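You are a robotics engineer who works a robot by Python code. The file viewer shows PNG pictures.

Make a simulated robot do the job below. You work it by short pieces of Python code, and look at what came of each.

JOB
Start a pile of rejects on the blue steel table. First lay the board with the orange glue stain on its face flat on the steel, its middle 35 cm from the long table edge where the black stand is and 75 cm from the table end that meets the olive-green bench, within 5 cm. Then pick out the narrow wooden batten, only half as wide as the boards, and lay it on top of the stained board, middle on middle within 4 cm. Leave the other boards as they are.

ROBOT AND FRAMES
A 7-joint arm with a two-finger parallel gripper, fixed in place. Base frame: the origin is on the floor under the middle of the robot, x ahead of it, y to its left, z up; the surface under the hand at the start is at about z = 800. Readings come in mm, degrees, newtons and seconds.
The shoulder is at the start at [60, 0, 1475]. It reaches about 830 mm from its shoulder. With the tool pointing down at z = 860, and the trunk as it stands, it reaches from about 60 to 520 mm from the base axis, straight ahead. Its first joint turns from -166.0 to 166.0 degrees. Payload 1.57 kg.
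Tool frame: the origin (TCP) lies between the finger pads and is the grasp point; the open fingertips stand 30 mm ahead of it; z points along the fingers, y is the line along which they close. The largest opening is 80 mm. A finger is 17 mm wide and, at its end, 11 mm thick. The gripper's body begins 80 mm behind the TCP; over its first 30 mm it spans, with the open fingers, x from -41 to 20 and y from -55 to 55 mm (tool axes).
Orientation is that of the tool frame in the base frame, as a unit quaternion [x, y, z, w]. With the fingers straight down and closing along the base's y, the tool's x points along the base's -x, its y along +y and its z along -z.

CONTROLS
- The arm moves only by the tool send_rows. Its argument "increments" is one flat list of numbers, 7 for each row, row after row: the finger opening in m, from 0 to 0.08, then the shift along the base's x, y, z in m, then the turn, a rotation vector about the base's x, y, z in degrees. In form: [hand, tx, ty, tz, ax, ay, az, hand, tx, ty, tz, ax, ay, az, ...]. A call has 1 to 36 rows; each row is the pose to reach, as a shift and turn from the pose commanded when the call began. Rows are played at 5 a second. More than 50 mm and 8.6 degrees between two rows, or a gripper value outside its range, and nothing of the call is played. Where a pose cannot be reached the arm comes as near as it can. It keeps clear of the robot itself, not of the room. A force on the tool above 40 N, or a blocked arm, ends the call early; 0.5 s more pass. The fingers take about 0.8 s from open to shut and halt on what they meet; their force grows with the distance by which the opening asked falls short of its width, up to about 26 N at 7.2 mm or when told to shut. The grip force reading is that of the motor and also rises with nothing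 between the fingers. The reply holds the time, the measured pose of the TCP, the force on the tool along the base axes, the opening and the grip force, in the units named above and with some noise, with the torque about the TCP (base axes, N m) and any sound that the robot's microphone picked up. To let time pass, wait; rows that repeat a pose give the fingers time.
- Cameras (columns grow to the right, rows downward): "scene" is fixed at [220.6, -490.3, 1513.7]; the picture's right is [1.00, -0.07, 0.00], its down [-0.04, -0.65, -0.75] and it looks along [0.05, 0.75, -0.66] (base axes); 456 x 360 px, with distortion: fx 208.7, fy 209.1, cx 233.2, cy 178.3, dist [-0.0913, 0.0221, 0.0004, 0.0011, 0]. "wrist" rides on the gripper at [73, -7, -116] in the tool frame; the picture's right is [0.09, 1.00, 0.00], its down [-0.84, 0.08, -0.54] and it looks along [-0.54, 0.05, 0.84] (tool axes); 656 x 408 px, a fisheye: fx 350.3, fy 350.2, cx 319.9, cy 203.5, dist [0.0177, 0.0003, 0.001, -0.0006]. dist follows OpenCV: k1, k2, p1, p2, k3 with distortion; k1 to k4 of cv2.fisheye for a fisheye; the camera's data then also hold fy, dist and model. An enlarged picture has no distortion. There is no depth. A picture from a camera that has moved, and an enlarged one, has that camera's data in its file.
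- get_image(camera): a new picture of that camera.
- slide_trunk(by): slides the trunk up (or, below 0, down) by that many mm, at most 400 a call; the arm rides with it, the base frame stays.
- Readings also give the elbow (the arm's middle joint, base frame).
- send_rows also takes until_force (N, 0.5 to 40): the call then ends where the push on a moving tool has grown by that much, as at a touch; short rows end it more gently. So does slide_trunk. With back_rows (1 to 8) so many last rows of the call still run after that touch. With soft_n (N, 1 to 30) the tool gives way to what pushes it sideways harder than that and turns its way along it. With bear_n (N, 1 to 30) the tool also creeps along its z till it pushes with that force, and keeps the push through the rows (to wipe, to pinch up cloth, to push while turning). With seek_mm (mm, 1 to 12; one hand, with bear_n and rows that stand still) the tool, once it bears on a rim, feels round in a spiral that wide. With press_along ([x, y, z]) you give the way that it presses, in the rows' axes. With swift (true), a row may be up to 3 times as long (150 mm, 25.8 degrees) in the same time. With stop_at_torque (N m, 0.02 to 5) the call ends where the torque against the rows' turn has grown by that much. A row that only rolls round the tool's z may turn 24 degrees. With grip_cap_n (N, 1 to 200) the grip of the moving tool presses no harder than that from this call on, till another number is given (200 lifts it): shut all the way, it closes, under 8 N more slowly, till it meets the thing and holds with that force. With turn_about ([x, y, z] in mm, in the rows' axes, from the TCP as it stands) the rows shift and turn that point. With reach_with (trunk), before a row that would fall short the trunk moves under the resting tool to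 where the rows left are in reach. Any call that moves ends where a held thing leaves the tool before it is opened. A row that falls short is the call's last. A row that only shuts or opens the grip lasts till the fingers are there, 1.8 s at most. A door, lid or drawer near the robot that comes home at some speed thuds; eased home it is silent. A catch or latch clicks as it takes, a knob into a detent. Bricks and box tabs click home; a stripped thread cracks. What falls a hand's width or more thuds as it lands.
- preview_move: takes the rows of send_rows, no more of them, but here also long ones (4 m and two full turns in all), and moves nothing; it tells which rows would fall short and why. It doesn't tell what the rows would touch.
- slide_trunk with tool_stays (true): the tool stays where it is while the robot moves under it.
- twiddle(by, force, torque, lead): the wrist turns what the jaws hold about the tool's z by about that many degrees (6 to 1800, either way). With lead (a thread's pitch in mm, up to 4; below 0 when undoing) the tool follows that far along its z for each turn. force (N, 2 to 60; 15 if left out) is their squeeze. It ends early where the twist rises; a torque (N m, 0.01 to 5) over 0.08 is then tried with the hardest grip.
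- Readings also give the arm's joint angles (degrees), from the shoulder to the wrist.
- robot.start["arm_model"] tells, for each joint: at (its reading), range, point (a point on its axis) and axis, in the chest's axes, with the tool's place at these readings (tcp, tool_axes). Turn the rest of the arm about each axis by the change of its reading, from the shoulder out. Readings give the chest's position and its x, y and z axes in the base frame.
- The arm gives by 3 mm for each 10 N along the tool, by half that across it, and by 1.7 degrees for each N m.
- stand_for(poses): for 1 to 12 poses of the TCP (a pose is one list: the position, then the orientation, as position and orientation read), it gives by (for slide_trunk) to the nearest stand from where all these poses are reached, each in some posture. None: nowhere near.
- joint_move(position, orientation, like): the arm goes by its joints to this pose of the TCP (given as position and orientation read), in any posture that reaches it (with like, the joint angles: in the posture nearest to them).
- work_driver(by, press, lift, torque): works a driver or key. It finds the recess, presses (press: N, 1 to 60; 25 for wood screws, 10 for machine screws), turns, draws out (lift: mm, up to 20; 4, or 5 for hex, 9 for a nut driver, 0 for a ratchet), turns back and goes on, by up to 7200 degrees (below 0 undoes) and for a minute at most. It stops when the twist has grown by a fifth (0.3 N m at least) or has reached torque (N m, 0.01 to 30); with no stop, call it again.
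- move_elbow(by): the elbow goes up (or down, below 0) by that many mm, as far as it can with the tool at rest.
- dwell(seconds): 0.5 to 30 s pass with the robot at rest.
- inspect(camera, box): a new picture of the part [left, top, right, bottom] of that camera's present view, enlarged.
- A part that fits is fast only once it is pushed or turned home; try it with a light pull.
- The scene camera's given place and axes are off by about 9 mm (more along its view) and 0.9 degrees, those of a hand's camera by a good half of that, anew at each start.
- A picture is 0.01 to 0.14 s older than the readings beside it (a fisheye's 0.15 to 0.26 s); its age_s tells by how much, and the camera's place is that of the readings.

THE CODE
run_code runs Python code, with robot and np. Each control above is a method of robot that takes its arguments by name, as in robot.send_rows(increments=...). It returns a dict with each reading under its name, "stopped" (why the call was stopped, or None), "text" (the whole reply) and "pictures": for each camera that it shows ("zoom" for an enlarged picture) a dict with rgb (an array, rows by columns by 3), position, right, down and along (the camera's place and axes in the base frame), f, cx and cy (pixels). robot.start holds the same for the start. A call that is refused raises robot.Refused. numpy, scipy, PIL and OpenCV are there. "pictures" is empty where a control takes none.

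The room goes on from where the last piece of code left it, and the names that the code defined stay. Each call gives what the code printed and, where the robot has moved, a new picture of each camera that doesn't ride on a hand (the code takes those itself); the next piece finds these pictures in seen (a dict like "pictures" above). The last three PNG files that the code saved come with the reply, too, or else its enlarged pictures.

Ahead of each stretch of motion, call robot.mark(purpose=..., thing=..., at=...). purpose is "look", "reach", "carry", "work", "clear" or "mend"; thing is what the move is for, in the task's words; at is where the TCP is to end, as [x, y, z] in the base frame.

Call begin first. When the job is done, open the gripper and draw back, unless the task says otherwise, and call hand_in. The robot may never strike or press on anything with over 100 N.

Request:
begin()

```text
The code runs in /workdir/runs/start0.
time: 0.0
position: [494.3, -6.6, 1087.2]
orientation: [0.0, 1.0, 0.0, 0.0]
contact_force: [0.2, 0.2, 0.5]
moment: [0.0, 0.0, 0.01]
finger_gap: 80.2
grip_force: 0.0
joint angles: [36.4, 32.2, -50.0, 90.6, 25.8, -110.6, 18.5]
elbow: [214.0, -83.4, 1228.3]
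trunk travel left (down, up): [-850.0, 140.0]
chest position: [0.4, -0.3, 1476.3]
chest axes: [[1.0, 0.0, 0.0], [0.0, 1.0, 0.0], [0.0, 0.0, 1.0]]
at 0 s; pictures: scene
```

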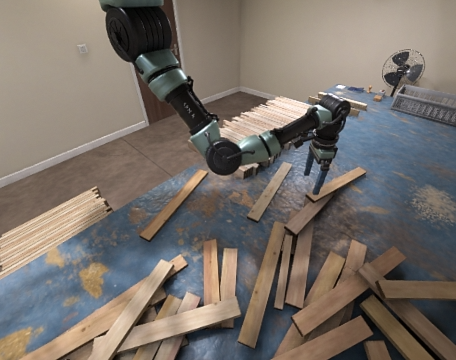

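```python
import numpy as np, cv2
from PIL import Image
print(robot.start.keys())
print(robot.start['arm_model'])
s=robot.get_image(camera='scene'); w=robot.get_image(camera='wrist')
print(s['text']); print(w['text'])
S0=s['pictures']['scene']; W0=w['pictures']['wrist']
for p in (S0,W0): print({k:v for k,v in p.items() if k!='rgb'})
Image.fromarray(S0['rgb']).resize((1368,1080),Image.LANCZOS).save('s.png')
Image.fromarray(W0['rgb']).resize((1312,816),Image.LANCZOS).save('w.png')
```

```text
dict_keys(['stopped', 'text', 'time', 'position', 'orientation', 'contact_force', 'moment', 'finger_gap', 'grip_force', 'joint angles', 'elbow', 'trunk travel left (down, up)', 'chest position', 'chest axes', 'pictures', 'arm_model'])
{'at': [36.43, 32.22, -50.0, 90.59, 25.85, -110.59, 18.45], 'range': [[-164.0, 164.0], [-66.0, 124.0], [-147.0, 147.0], [2.0, 147.0], [-164.0, 164.0], [-115.0, 115.0], [-172.0, 172.0]], 'point': [[60.0, 0.0, 90.0], [60.0, 0.0, 0.0], [98.6, -28.5, -76.1], [215.7, -86.1, -243.4], [314.2, -67.1, -235.2], [495.3, -6.6, -163.5], [495.3, -6.6, -233.5]], 'axis': [[0.0, 0.0, -1.0], [-0.5939, -0.8045, 0.0], [0.429, -0.3167, -0.846], [0.1397, -0.902, 0.4085], [0.888, 0.2967, 0.3514], [0.3168, -0.9485, 0.0003], [-0.0001, -0.0004, -1.0]], 'slides': [False, False, False, False, False, False, False], 'tcp': [495.3, -6.7, -388.5], 'tool_axes': [[-1.0, -0.0003, 0.0001], [-0.0003, 1.0, -0.0004], [-0.0001, -0.0004, -1.0]]}
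taken
taken
{'position': array([ 220.6, -490.3, 1513.7]), 'right': array([ 0.9977, -0.0675,  0.    ]), 'down': array([-0.0443, -0.6548, -0.7545]), 'along': array([ 0.0509,  0.7527, -0.6563]), 'f': 208.7, 'cx': 233.2, 'cy': 178.3, 'fy': 209.1, 'dist': array([-0.0913,  0.0221,  0.0004,  0.0011,  0.    ]), 'model': 'radial', 'age_s': 0.025}
{'position': array([ 421.9,  -14.2, 1202.3]), 'right': array([-9.220e-02,  9.957e-01, -8.000e-04]), 'down': array([0.8365, 0.0779, 0.5424]), 'along': array([ 0.5401,  0.0494, -0.8402]), 'f': 350.3, 'cx': 319.9, 'cy': 203.5, 'fy': 350.2, 'dist': array([ 0.0177,  0.0003,  0.001 , -0.0006]), 'model': 'fisheye', 'age_s': 0.179}
at 0 s; pictures: s.png, w.png
```

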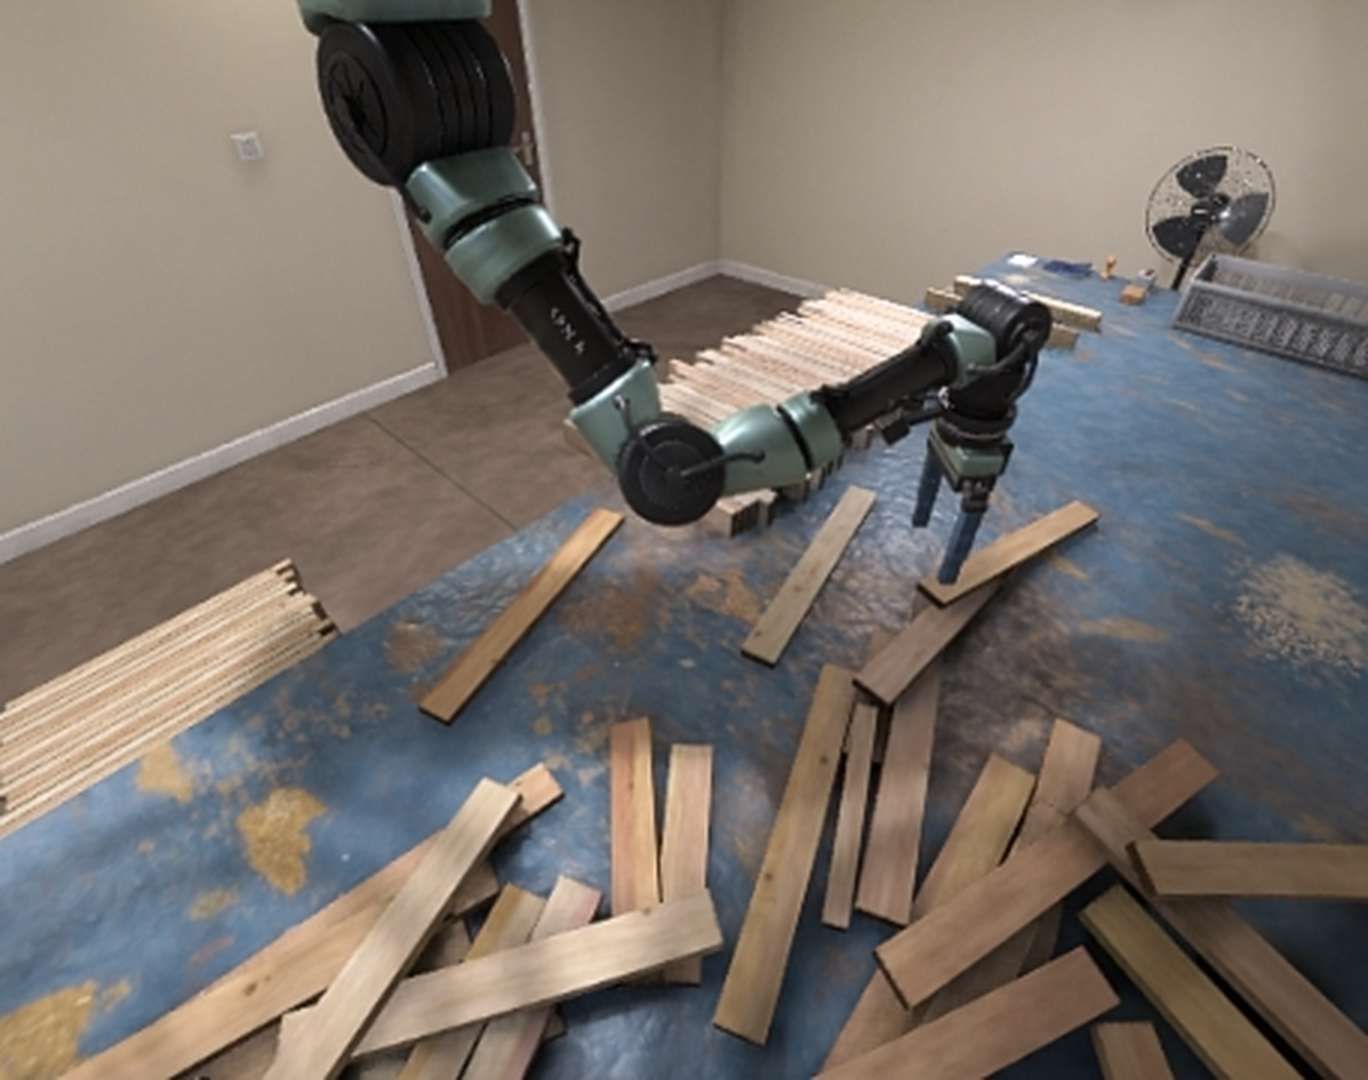

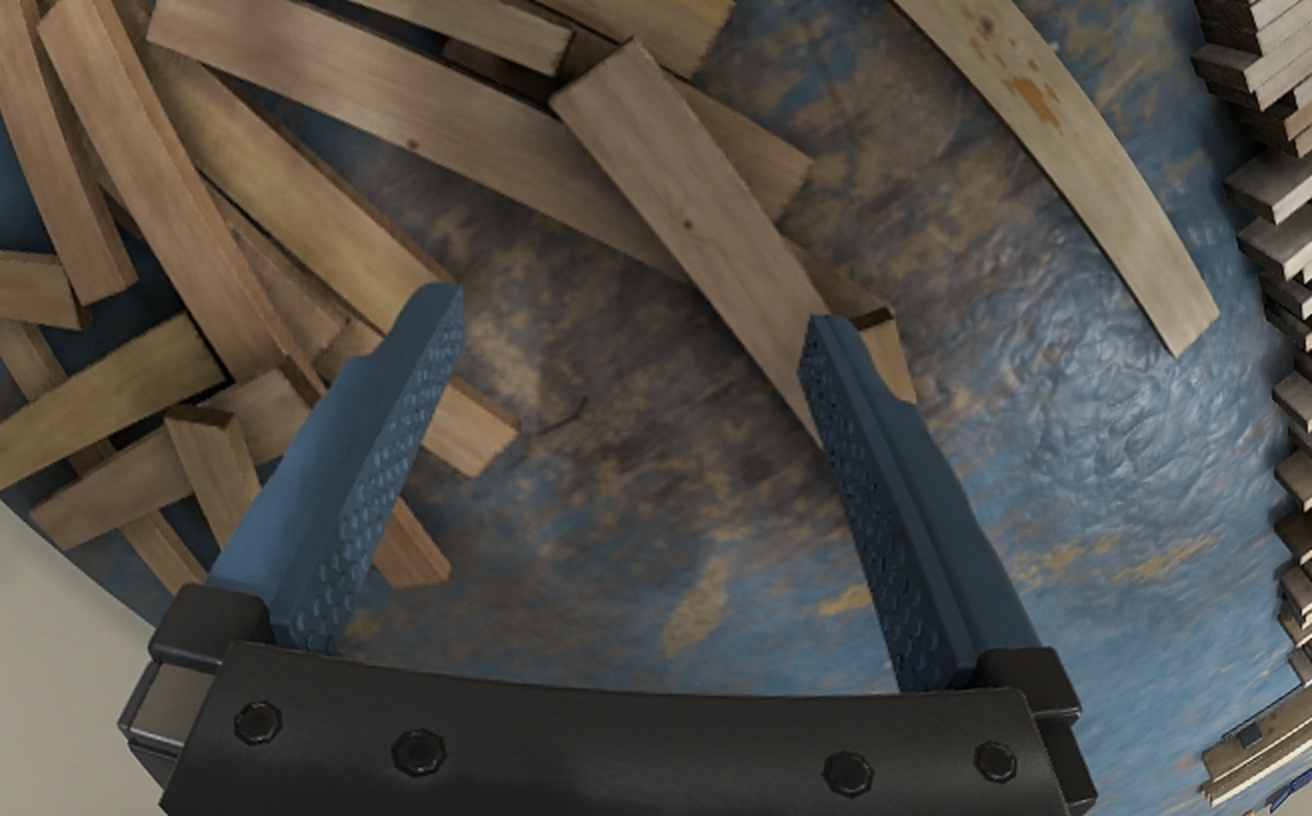

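```python
def proj(p,P):
    P=np.asarray(P,float); sh=P.shape[:-1]
    d=P.reshape(-1,3)-p['position']
    X=d@p['right'];Y=d@p['down'];Z=d@p['along']
    m=p.get('model'); fy=p.get('fy',p['f'])
    if m=='fisheye':
        r=np.hypot(X,Y); th=np.arctan2(r,Z); k=p['dist']
        td=th*(1+k[0]*th**2+k[1]*th**4+k[2]*th**6+k[3]*th**8)
        u=X/np.maximum(r,1e-9)*td; v=Y/np.maximum(r,1e-9)*td
    elif m=='radial':
        Zs=np.where(Z>1,Z,np.nan); x=X/Zs;y=Y/Zs;k1,k2,p1,p2,k3=p['dist'];r2=x*x+y*y
        c=1+k1*r2+k2*r2**2+k3*r2**3
        u=x*c+2*p1*x*y+p2*(r2+2*x*x); v=y*c+p1*(r2+2*y*y)+2*p2*x*y
    else:
        Zs=np.where(Z>1,Z,np.nan);u=X/Zs;v=Y/Zs
    return np.stack([u*p['f']+p['cx'],v*fy+p['cy']],-1).reshape(sh+(2,))
def ray(p,uv):
    uv=np.asarray(uv,float).reshape(-1,1,2)
    K=np.array([[p['f'],0,p['cx']],[0,p.get('fy',p['f']),p['cy']],[0,0,1]])
    m=p.get('model')
    if m=='fisheye': n=cv2.fisheye.undistortPoints(uv,K,np.array(p['dist'],float))
    elif m=='radial': n=cv2.undistortPointsIter(uv,K,np.array(p['dist'],float),None,None,(3,100,1e-9))
    else: n=cv2.undistortPoints(uv,K,None)
    n=n.reshape(-1,2)
    d=n[:,:1]*p['right']+n[:,1:]*p['down']+p['along']
    return d/np.linalg.norm(d,axis=1,keepdims=True)
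def onz(p,uv,z):
    d=ray(p,uv); t=(z-p['position'][2])/d[:,2]
    return p['position']+d*t[:,None]
def topmap(p,x0,x1,y0,y1,z,res,grid=100):
    # picture: right = +x, up = +y
    xs=np.arange(x0,x1,res); ys=np.arange(y1,y0,-res)
    X,Y=np.meshgrid(xs,ys); uv=proj(p,np.stack([X,Y,np.full_like(X,z,dtype=float)],-1))
    uv=np.nan_to_num(uv,nan=-10).astype(np.float32)
    im=cv2.remap(p['rgb'],uv[...,0],uv[...,1],cv2.INTER_CUBIC)
    if grid:
        ov=im.copy()
        for x in range(int(np.ceil(x0/grid)*grid),int(x1),grid):
            c=int((x-x0)/res); cv2.line(ov,(c,0),(c,im.shape[0]),(255,255,255),1)
        for y in range(int(np.ceil(y0/grid)*grid),int(y1),grid):
            r=int((y1-y)/res); cv2.line(ov,(0,r),(im.shape[1],r),(255,255,255),1)
        im=cv2.addWeighted(im,0.75,ov,0.25,0)
        for x in range(int(np.ceil(x0/grid)*grid),int(x1),grid):
            cv2.putText(im,str(x),(int((x-x0)/res)+2,12),0,0.4,(255,255,0),1)
        for y in range(int(np.ceil(y0/grid)*grid),int(y1),grid):
            cv2.putText(im,str(y),(2,int((y1-y)/res)-2),0,0.4,(255,255,0),1)
    return im
Image.fromarray(topmap(S0,-900,2500,-700,2700,800,2.5,200)).save('t.png')
Image.fromarray(topmap(S0,-600,1200,-600,800,800,1.4,100)).save('t2.png')
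```

```text
at 0 s; pictures: t.png, t2.png
```

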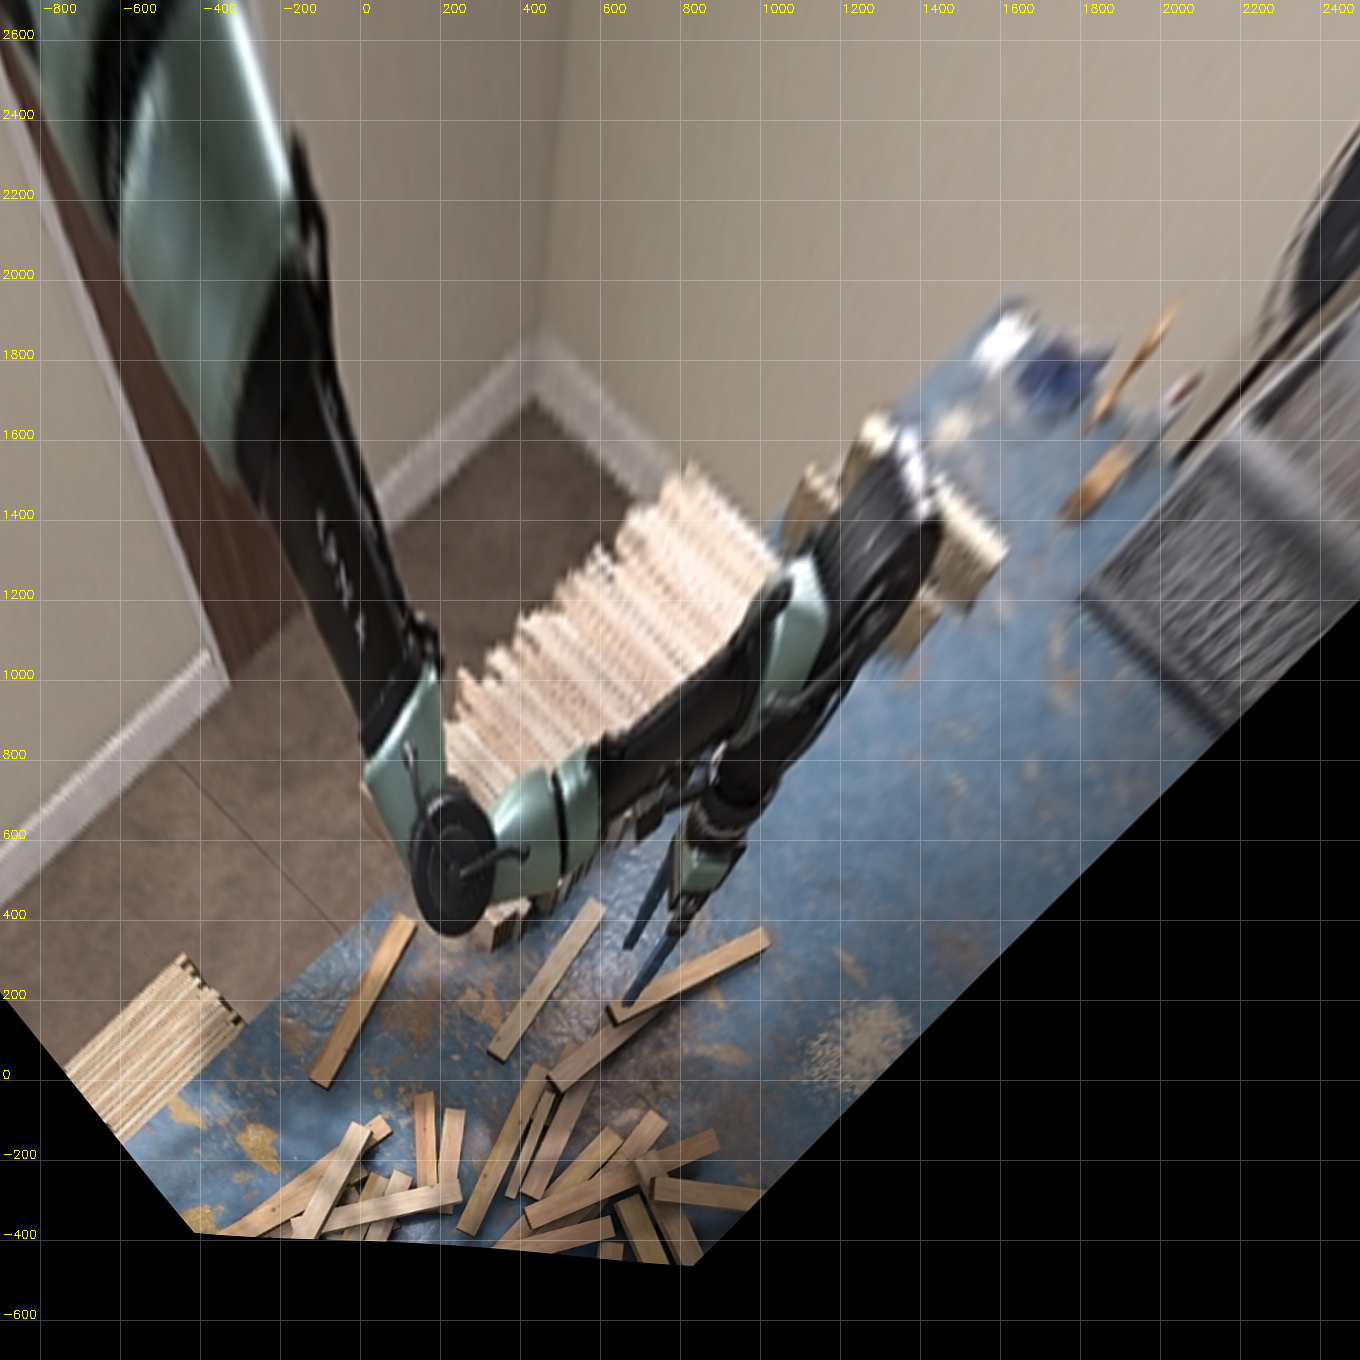

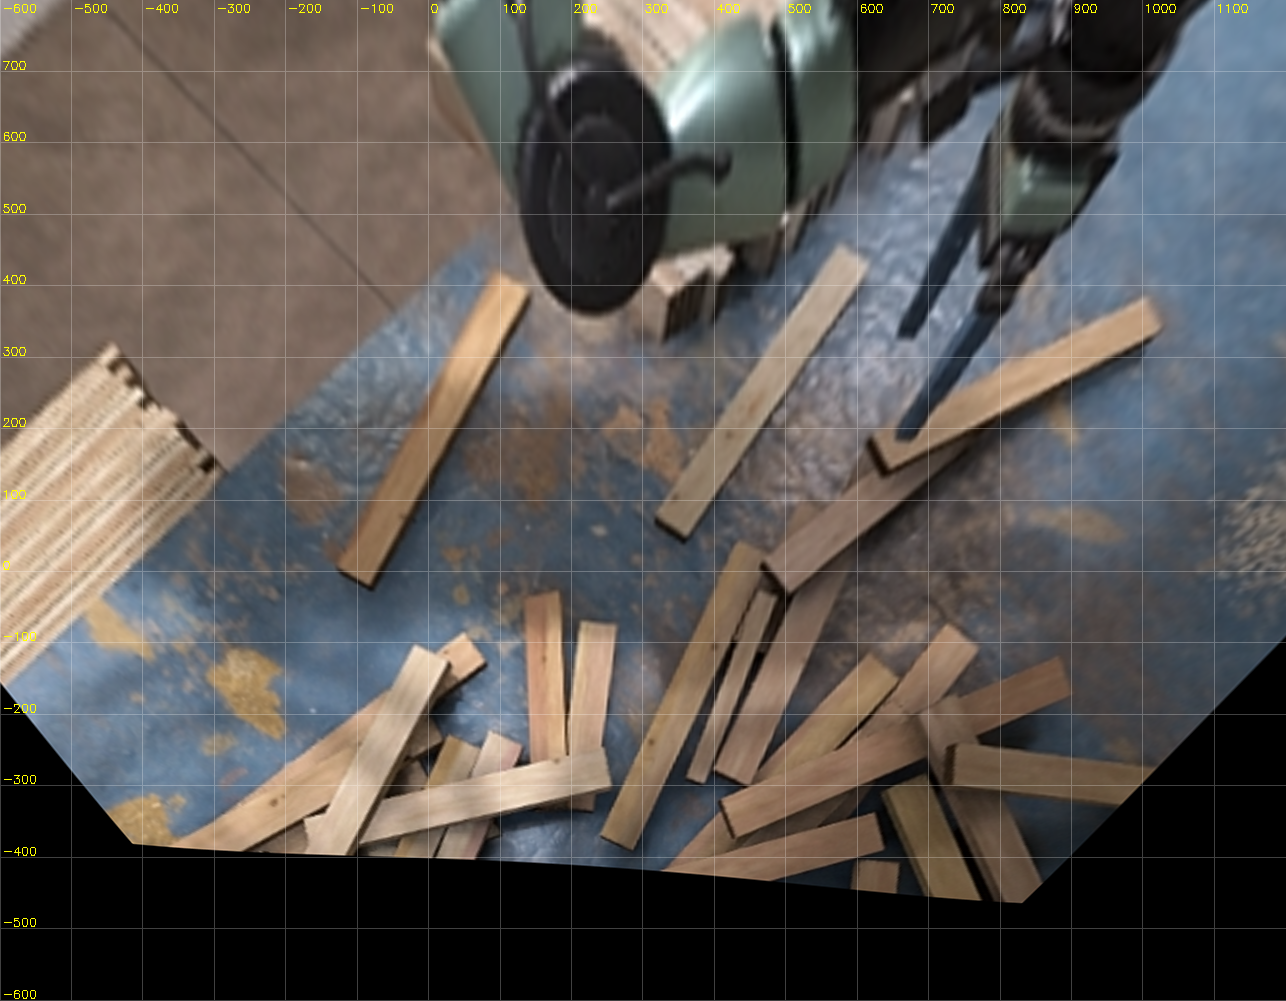

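```python
def zoom(cam,box,name=None):
    r=robot.inspect(camera=cam,box=box); p=r['pictures']['zoom']
    if name: Image.fromarray(p['rgb']).save(name)
    return p
Z1=zoom('scene',[230,150,320,230],'z1.png')
print({k:v for k,v in Z1.items() if k!='rgb'},Z1['rgb'].shape)
Z2=zoom('scene',[230,210,330,320],'z2.png')
Z3=zoom('scene',[120,160,220,250],'z3.png')
```

```text
{'position': array([ 220.6, -490.3, 1513.7]), 'right': array([ 0.9977, -0.0675,  0.    ]), 'down': array([-0.0443, -0.6548, -0.7545]), 'along': array([ 0.0509,  0.7527, -0.6563]), 'f': 922.7, 'cx': 39.4, 'cy': 126.9, 'age_s': 0.025} (360, 456, 3)
at 0 s; pictures: z1.png, z2.png, z3.png
```

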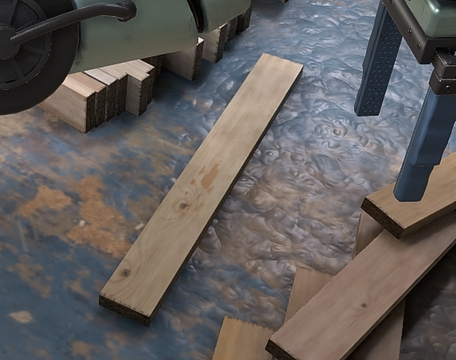

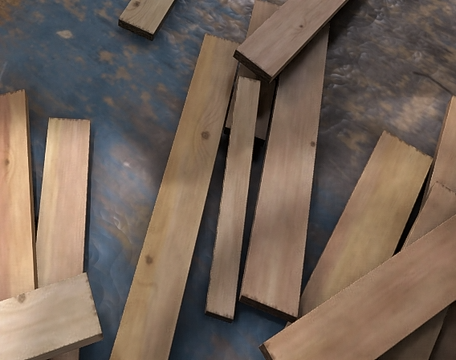

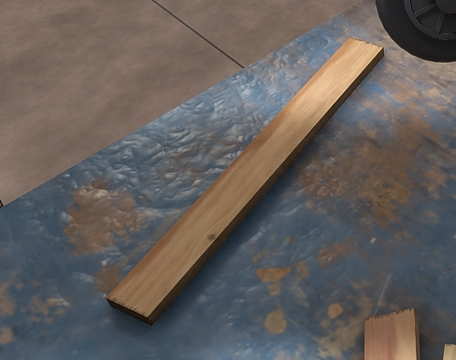

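```python
Image.fromarray(topmap(W0,-200,2200,-1400,1400,800,2.5,200)).save('t.png')
Z4=zoom('scene',[300,30,456,150],'z1.png')
Z5=zoom('scene',[0,170,200,360],'z2.png')
```

```text
at 0 s; pictures: t.png, z1.png, z2.png
```

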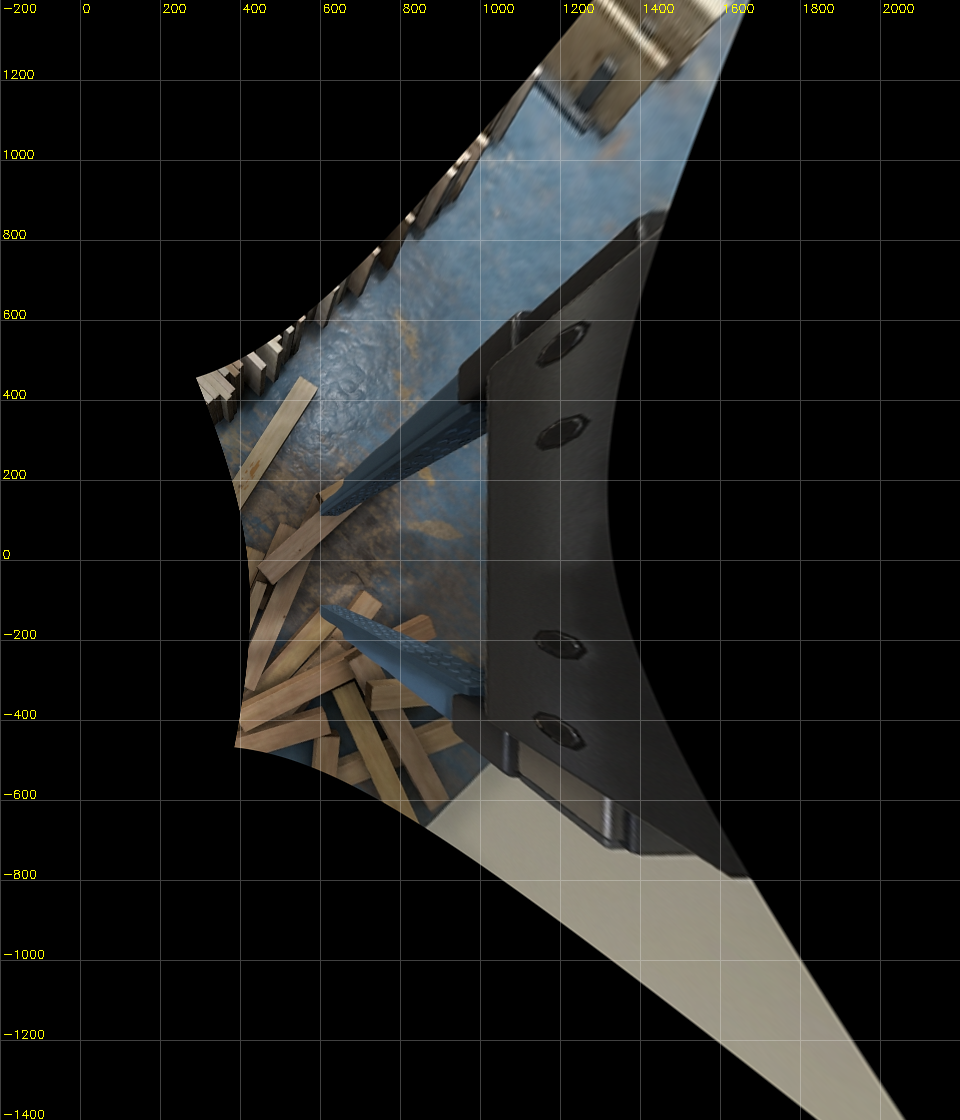

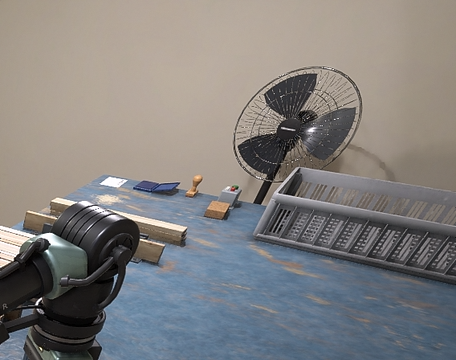

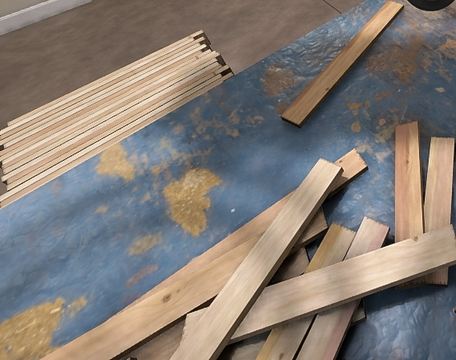

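```python
def tiles(cam,boxes): return [zoom(cam,b) for b in boxes]
def mosaic(ps,x0,x1,y0,y1,z,res,grid=100):
    xs=np.arange(x0,x1,res); ys=np.arange(y1,y0,-res)
    X,Y=np.meshgrid(xs,ys); P=np.stack([X,Y,np.full_like(X,z,dtype=float)],-1)
    acc=np.zeros(X.shape+(3,)); ws=np.zeros(X.shape)
    for p in ps:
        uv=np.nan_to_num(proj(p,P),nan=-10).astype(np.float32); h,w=p['rgb'].shape[:2]
        wt=np.clip(np.minimum(np.minimum(uv[...,0],w-1-uv[...,0]),np.minimum(uv[...,1],h-1-uv[...,1])),0,30)
        acc+=cv2.remap(p['rgb'],uv[...,0],uv[...,1],cv2.INTER_CUBIC)*wt[...,None]; ws+=wt
    im=(acc/np.maximum(ws,1e-6)[...,None]).clip(0,255).astype(np.uint8)
    if grid:
        ov=im.copy()
        gx=range(int(np.ceil(x0/grid)*grid),int(x1),grid); gy=range(int(np.ceil(y0/grid)*grid),int(y1),grid)
        for x in gx: c=int(round((x-x0)/res)); cv2.line(ov,(c,0),(c,im.shape[0]),(255,255,255),1)
        for y in gy: r=int(round((y1-y)/res)); cv2.line(ov,(0,r),(im.shape[1],r),(255,255,255),1)
        im=cv2.addWeighted(im,0.8,ov,0.2,0)
        for x in gx: cv2.putText(im,str(x),(int((x-x0)/res)+2,12),0,0.4,(255,255,0),1)
        for y in gy: cv2.putText(im,str(y),(2,int((y1-y)/res)-2),0,0.4,(255,255,0),1)
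    return im
boxes=[[x,y,x+95,y+75] for y in (150,218,285) for x in (0,72,144,217,289,361)]
T0=tiles('scene',boxes)
Image.fromarray(mosaic(T0,-650,900,-450,550,815,1.1)).save('t.png')
Image.fromarray(mosaic(T0,250,700,-350,500,815,0.6,50)).save('t2.png')
```

```text
at 0 s; pictures: t.png, t2.png
```

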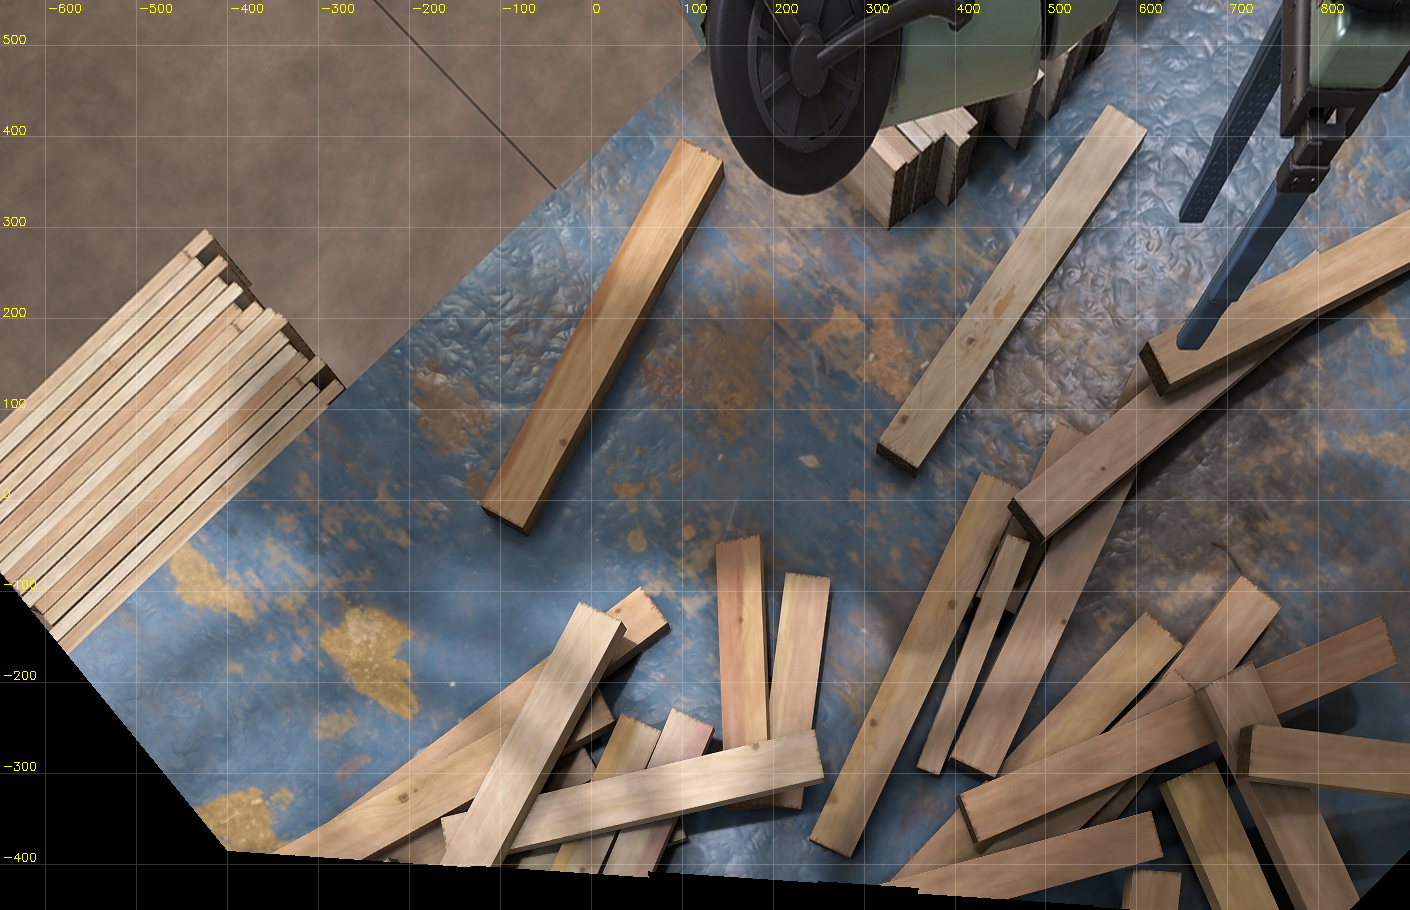

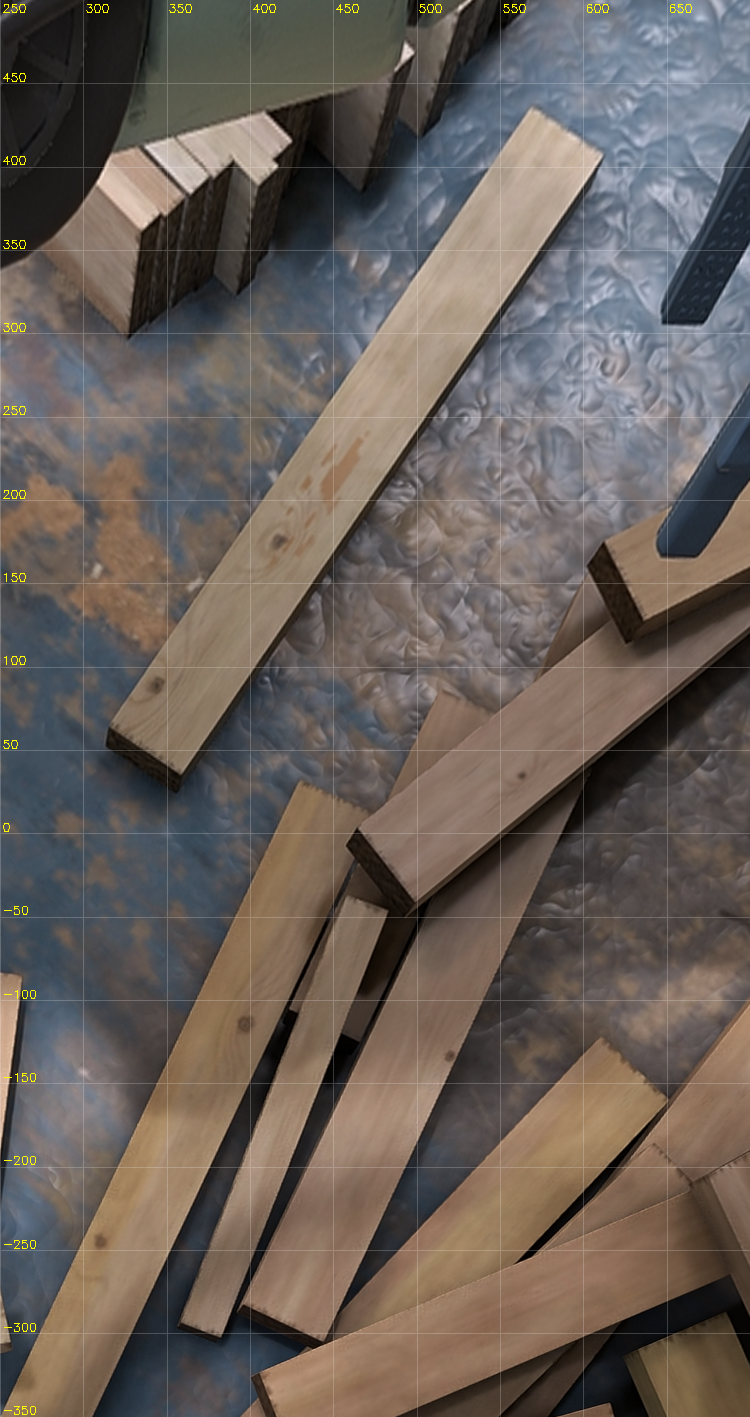

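```python
wb=[[x,y,x+218,y+136] for y in (0,120) for x in (0,146,292,438)]
TW0=tiles('wrist',wb)
print({k:v for k,v in TW0[3].items() if k!='rgb'})
a=mosaic(T0,250,700,-350,500,815,0.7,50); b=mosaic(TW0,250,700,-350,500,815,0.7,50)
Image.fromarray(np.hstack([a,b])).save('t.png')
from scipy.spatial.transform import Rotation as R
R0=R.from_quat([0,1,0,0])
def ori(yaw): return R.from_euler('z',yaw,degrees=True)*R0
for yaw in (55.7,-124.3):
    for P in ([463,235,835],[463,235,960],[420,-170,845],[-250,-200,835],[130,100,835]):
        print(yaw,P,robot.stand_for(poses=[P+list(ori(yaw).as_quat())])['text'])
```

```text
{'position': array([ 421.9,  -14.2, 1202.3]), 'right': array([-9.220e-02,  9.957e-01, -8.000e-04]), 'down': array([0.8365, 0.0779, 0.5424]), 'along': array([ 0.5401,  0.0494, -0.8402]), 'f': 498.9, 'cx': -176.9, 'cy': 630.6, 'age_s': 0.179}
55.7 [463, 235, 835] by: -300.0
55.7 [463, 235, 960] by: -200.0
55.7 [420, -170, 845] by: -200.0
55.7 [-250, -200, 835] by: -100.0
55.7 [130, 100, 835] by: 0.0
-124.3 [463, 235, 835] by: -300.0
-124.3 [463, 235, 960] by: -200.0
-124.3 [420, -170, 845] by: -200.0
-124.3 [-250, -200, 835] by: -100.0
-124.3 [130, 100, 835] by: 0.0
at 0 s; pictures: scene, t.png
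```

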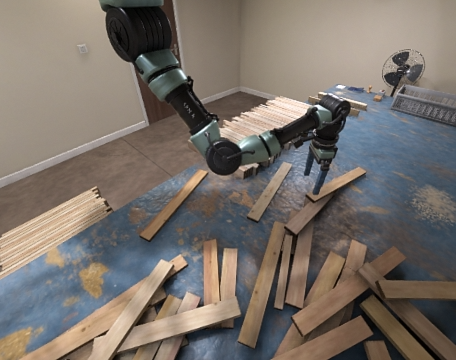

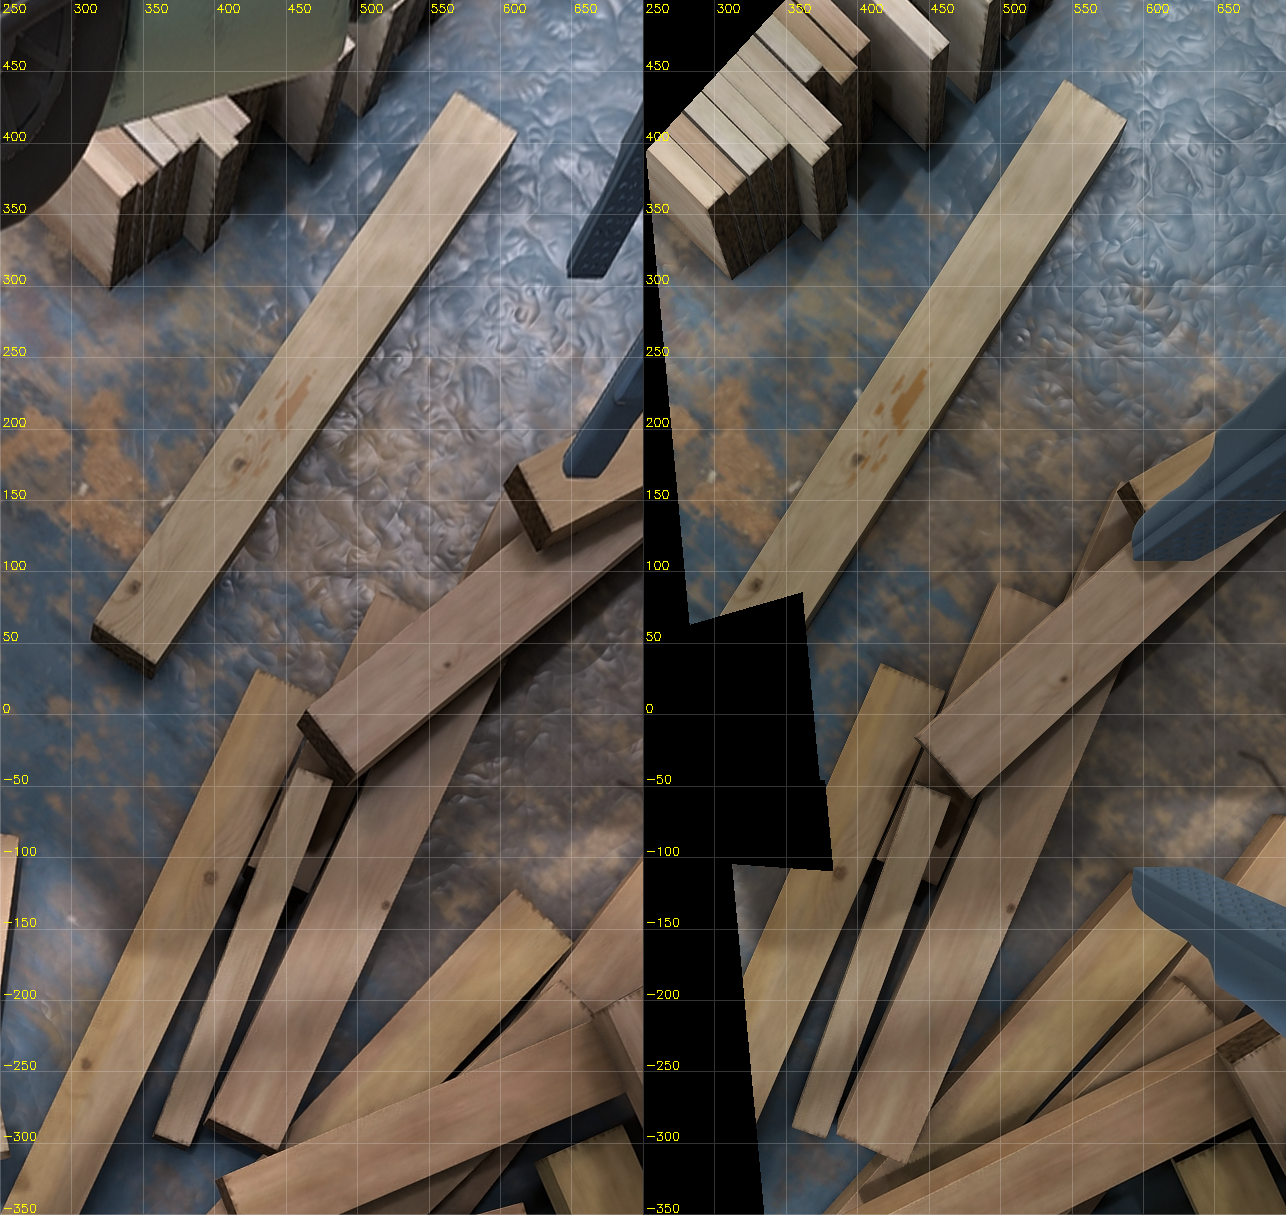

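```python
cur={'p':np.array([494.3,-6.6,1087.2]),'R':ori(0),'g':0.08}
def row(P,Rt,g):
    return [g]+list((np.array(P,float)-cur['p'])/1000)+list((Rt*cur['R'].inv()).as_rotvec(degrees=True))
def prev(way):
    rows=[]
    for P,yaw in way: rows+=row(P,ori(yaw),0.08)
    r=robot.preview_move(increments=[float(v) for v in rows]); print(r['text']); return r
r=prev([([478,110,1087],-85),([455,238,1050],-124)])
print(r.keys())
r=prev([([478,110,1087],-85),([455,238,1050],-124),([455,238,985],-124),([455,238,1060],-124),([150,66,1060],-124),([150,66,985],-124),([150,66,1060],-124),([410,-170,1060],-110),([410,-170,995],-110)])
r=prev([([478,110,1087],-85),([455,238,1050],-124),([455,238,935],-124),([455,238,1010],-124),([100,20,1010],-130),([100,20,935],-130),([100,20,1010],-130),([410,-170,1010],-110),([410,-170,945],-110)])
```

```text
every row is in reach
dict_keys(['stopped', 'text', 'every row is in reach', 'pictures'])
would fall short: row 5, 6, 7 (row 5: joint 4 at its end (1 is at the shoulder); short by 18.0 mm and 0.0 degrees; another posture of the arm reaches the last pose; with reach_with the robot looks for a place from which the rows are in reach)
every row is in reach
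at 0 s; pictures: scene
```

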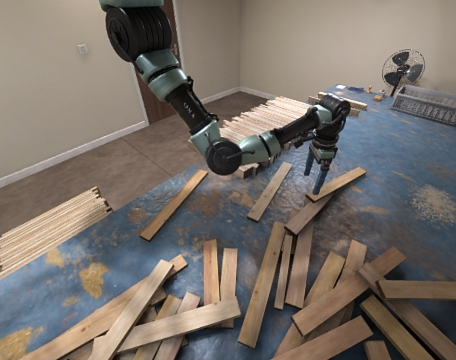

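```python
from scipy.spatial.transform import Slerp
from scipy.interpolate import PchipInterpolator
def plan(way,vmax=42.,wmax=7.8,ramp=2):
    # way: list of (P, Rotation, gap); smooth path through them
    pts=np.array([row(cur['p'],cur['R'],cur['g'])]+[row(*w) for w in way])
    d=np.diff(pts,axis=0)
    L=np.maximum(np.maximum(np.linalg.norm(d[:,1:4],axis=1)*1000/vmax,np.linalg.norm(d[:,4:],axis=1)/wmax),1e-3)
    s=np.r_[0,np.cumsum(L)]; f=PchipInterpolator(s,pts)
    ss=np.linspace(0,s[-1],2000); q=f(ss); dq=np.diff(q,axis=0)
    c=np.r_[0,np.cumsum(np.maximum(np.maximum(np.linalg.norm(dq[:,1:4],axis=1)*1000/vmax,np.linalg.norm(dq[:,4:],axis=1)/wmax),1e-9))]
    n=1
    while True:
        i=np.arange(n); v=np.minimum(1,np.minimum(i+1,n-i)/(ramp+1))
        if v.sum()>=c[-1]: break
        n+=1
    t=np.cumsum(v)/v.sum()*c[-1]
    rows=f(np.interp(t,c,ss)); rows[:,0]=np.clip(rows[:,0],0,0.08)
    return rows
def brief(r):
    print(r['text'])
def go(way,vmax=42.,wmax=7.8,ramp=2,**kw):
    rows=plan(way,vmax,wmax,ramp)
    r=robot.send_rows(increments=[float(v) for v in rows.ravel()],**kw)
    if r['stopped']:
        cur['p']=np.array(r['position'],float); cur['R']=R.from_quat(r['orientation']); cur['g']=way[-1][2]
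    else:
        cur['p']=np.array(way[-1][0],float); cur['R']=way[-1][1]; cur['g']=way[-1][2]
    print(len(rows),'rows; stopped:',r['stopped']); brief(r); return r
def wpic(name='w.png'):
    p=robot.get_image(camera='wrist')['pictures']['wrist']
    if name: Image.fromarray(p['rgb']).resize((1312,816),Image.LANCZOS).save(name)
    return p
robot.mark(purpose='reach',thing='board with the orange glue stain',at=[455,238,835])
r1=go([([478,110,1087],ori(-85),0.08)])
W1=wpic(); print({k:v for k,v in W1.items() if k!='rgb'})
Image.fromarray(topmap(W1,-1400,1400,-1600,600,800,2.5,200)).save('t.png')
```

```text
13 rows; stopped: None
time: 3.1
position: [480.1, 111.5, 1087.0]
orientation: [0.674, 0.739, 0.0, 0.001]
contact_force: [0.5, 0.5, -0.8]
moment: [0.0, -0.01, 0.0]
finger_gap: 80.2
grip_force: 0.1
joint angles: [10.2, 27.2, -33.8, 91.1, 16.0, -113.3, 111.9]
elbow: [219.8, -12.5, 1221.0]
joints allow a turn about the tool's z of: [70.0, -320.0]
trunk travel left (down, up): [-850.0, 140.0]
chest position: [0.4, -0.3, 1476.4]
chest axes: [[1.0, 0.0, 0.0], [0.0, 1.0, 0.0], [0.0, 0.0, 1.0]]
{'position': array([ 465.7,  183.7, 1203.5]), 'right': array([0.9835, 0.1808, 0.0015]), 'down': array([ 0.151 , -0.8259,  0.5433]), 'along': array([ 0.0995, -0.5341, -0.8396]), 'f': 350.3, 'cx': 319.9, 'cy': 203.5, 'fy': 350.2, 'dist': array([ 0.0177,  0.0003,  0.001 , -0.0006]), 'model': 'fisheye', 'age_s': 0.174}
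at 3 s; pictures: scene, w.png, t.png
```

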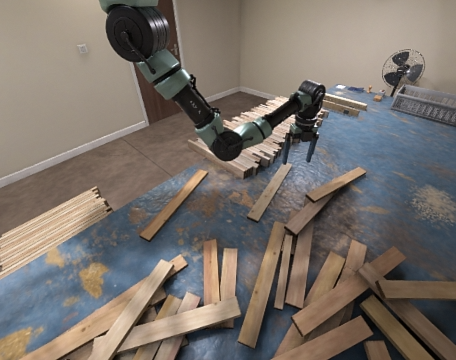

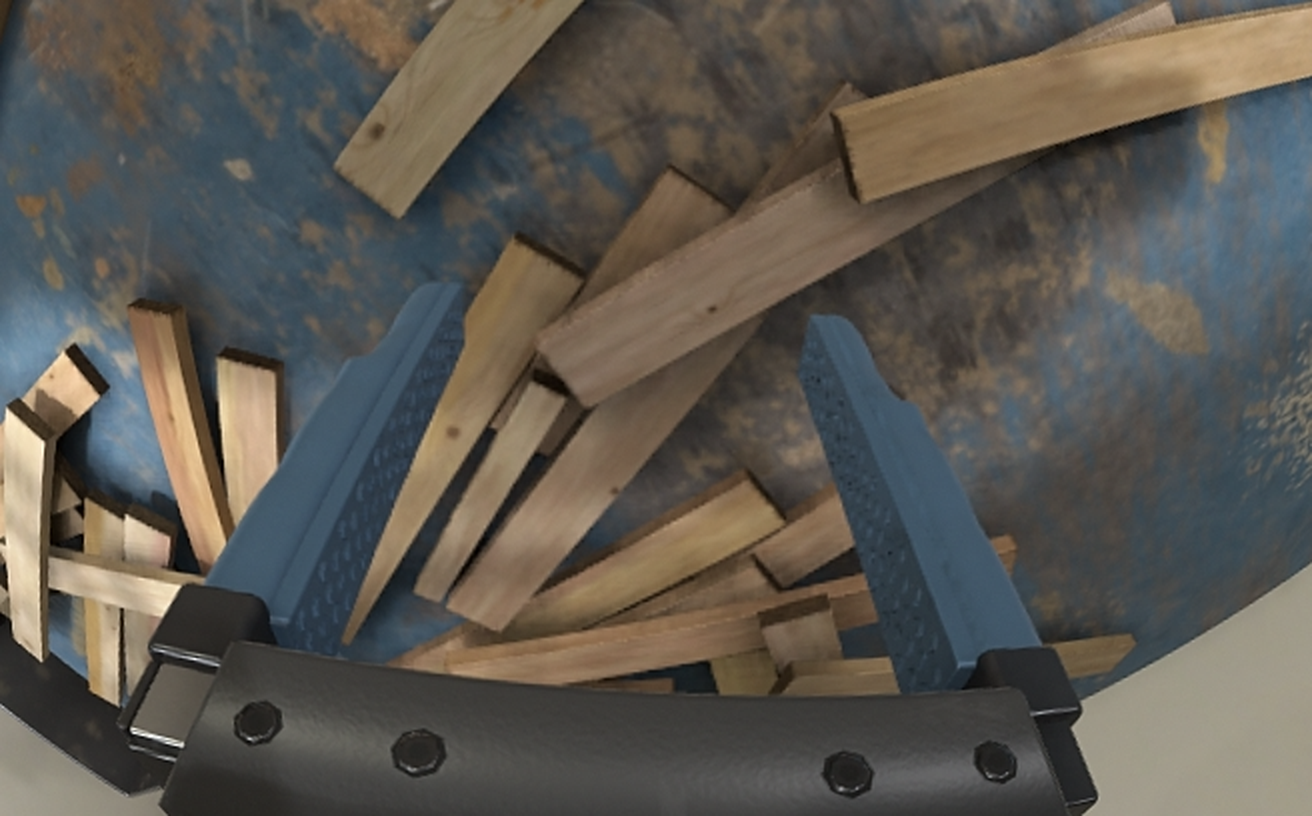

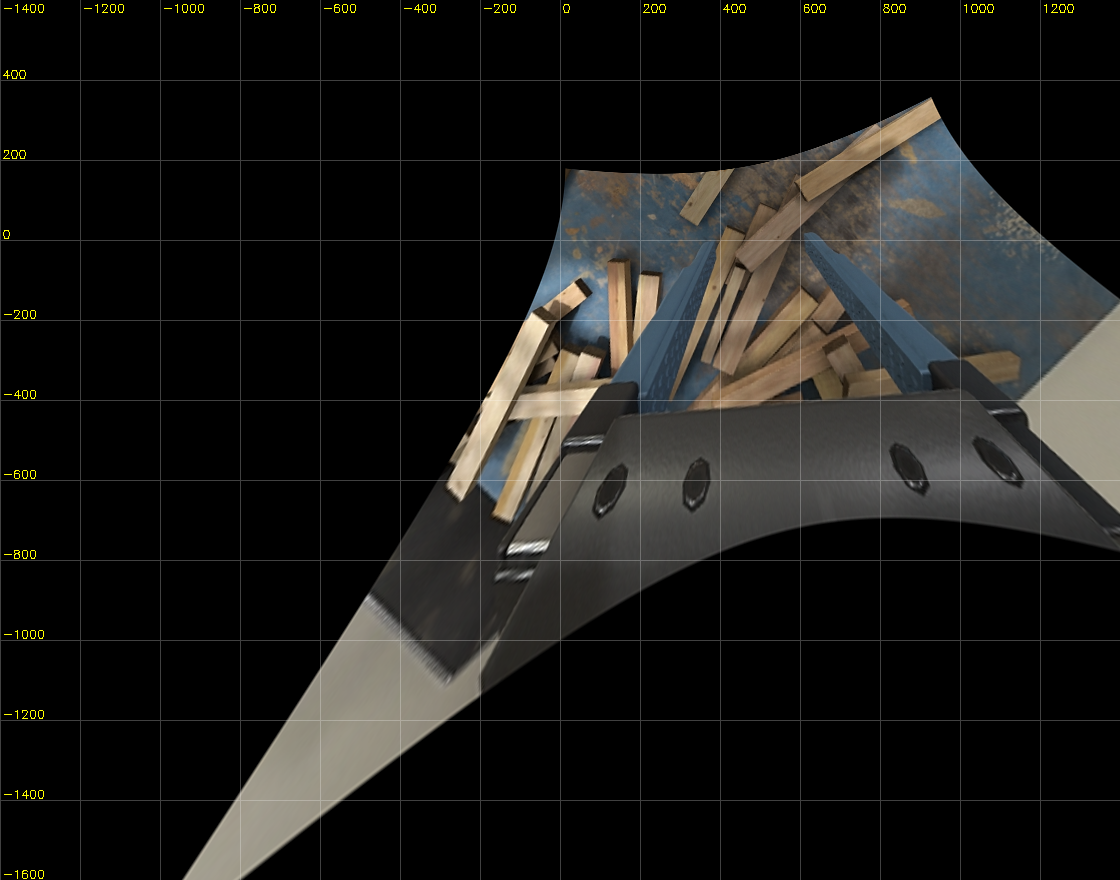

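```python
wb=[[x,y,x+218,y+136] for y in (0,100,190,272) for x in (0,146,292,438)]
TW1=tiles('wrist',wb)
E1=zoom('wrist',[0,280,130,408],'z1.png')
E1b=zoom('wrist',[0,290,109,358],'z2.png')
T1=tiles('scene',boxes)
Image.fromarray(mosaic([E1b],-450,50,-850,-350,800,0.6,50)).save('t.png')
```

```text
at 3 s; pictures: z1.png, z2.png, t.png
```

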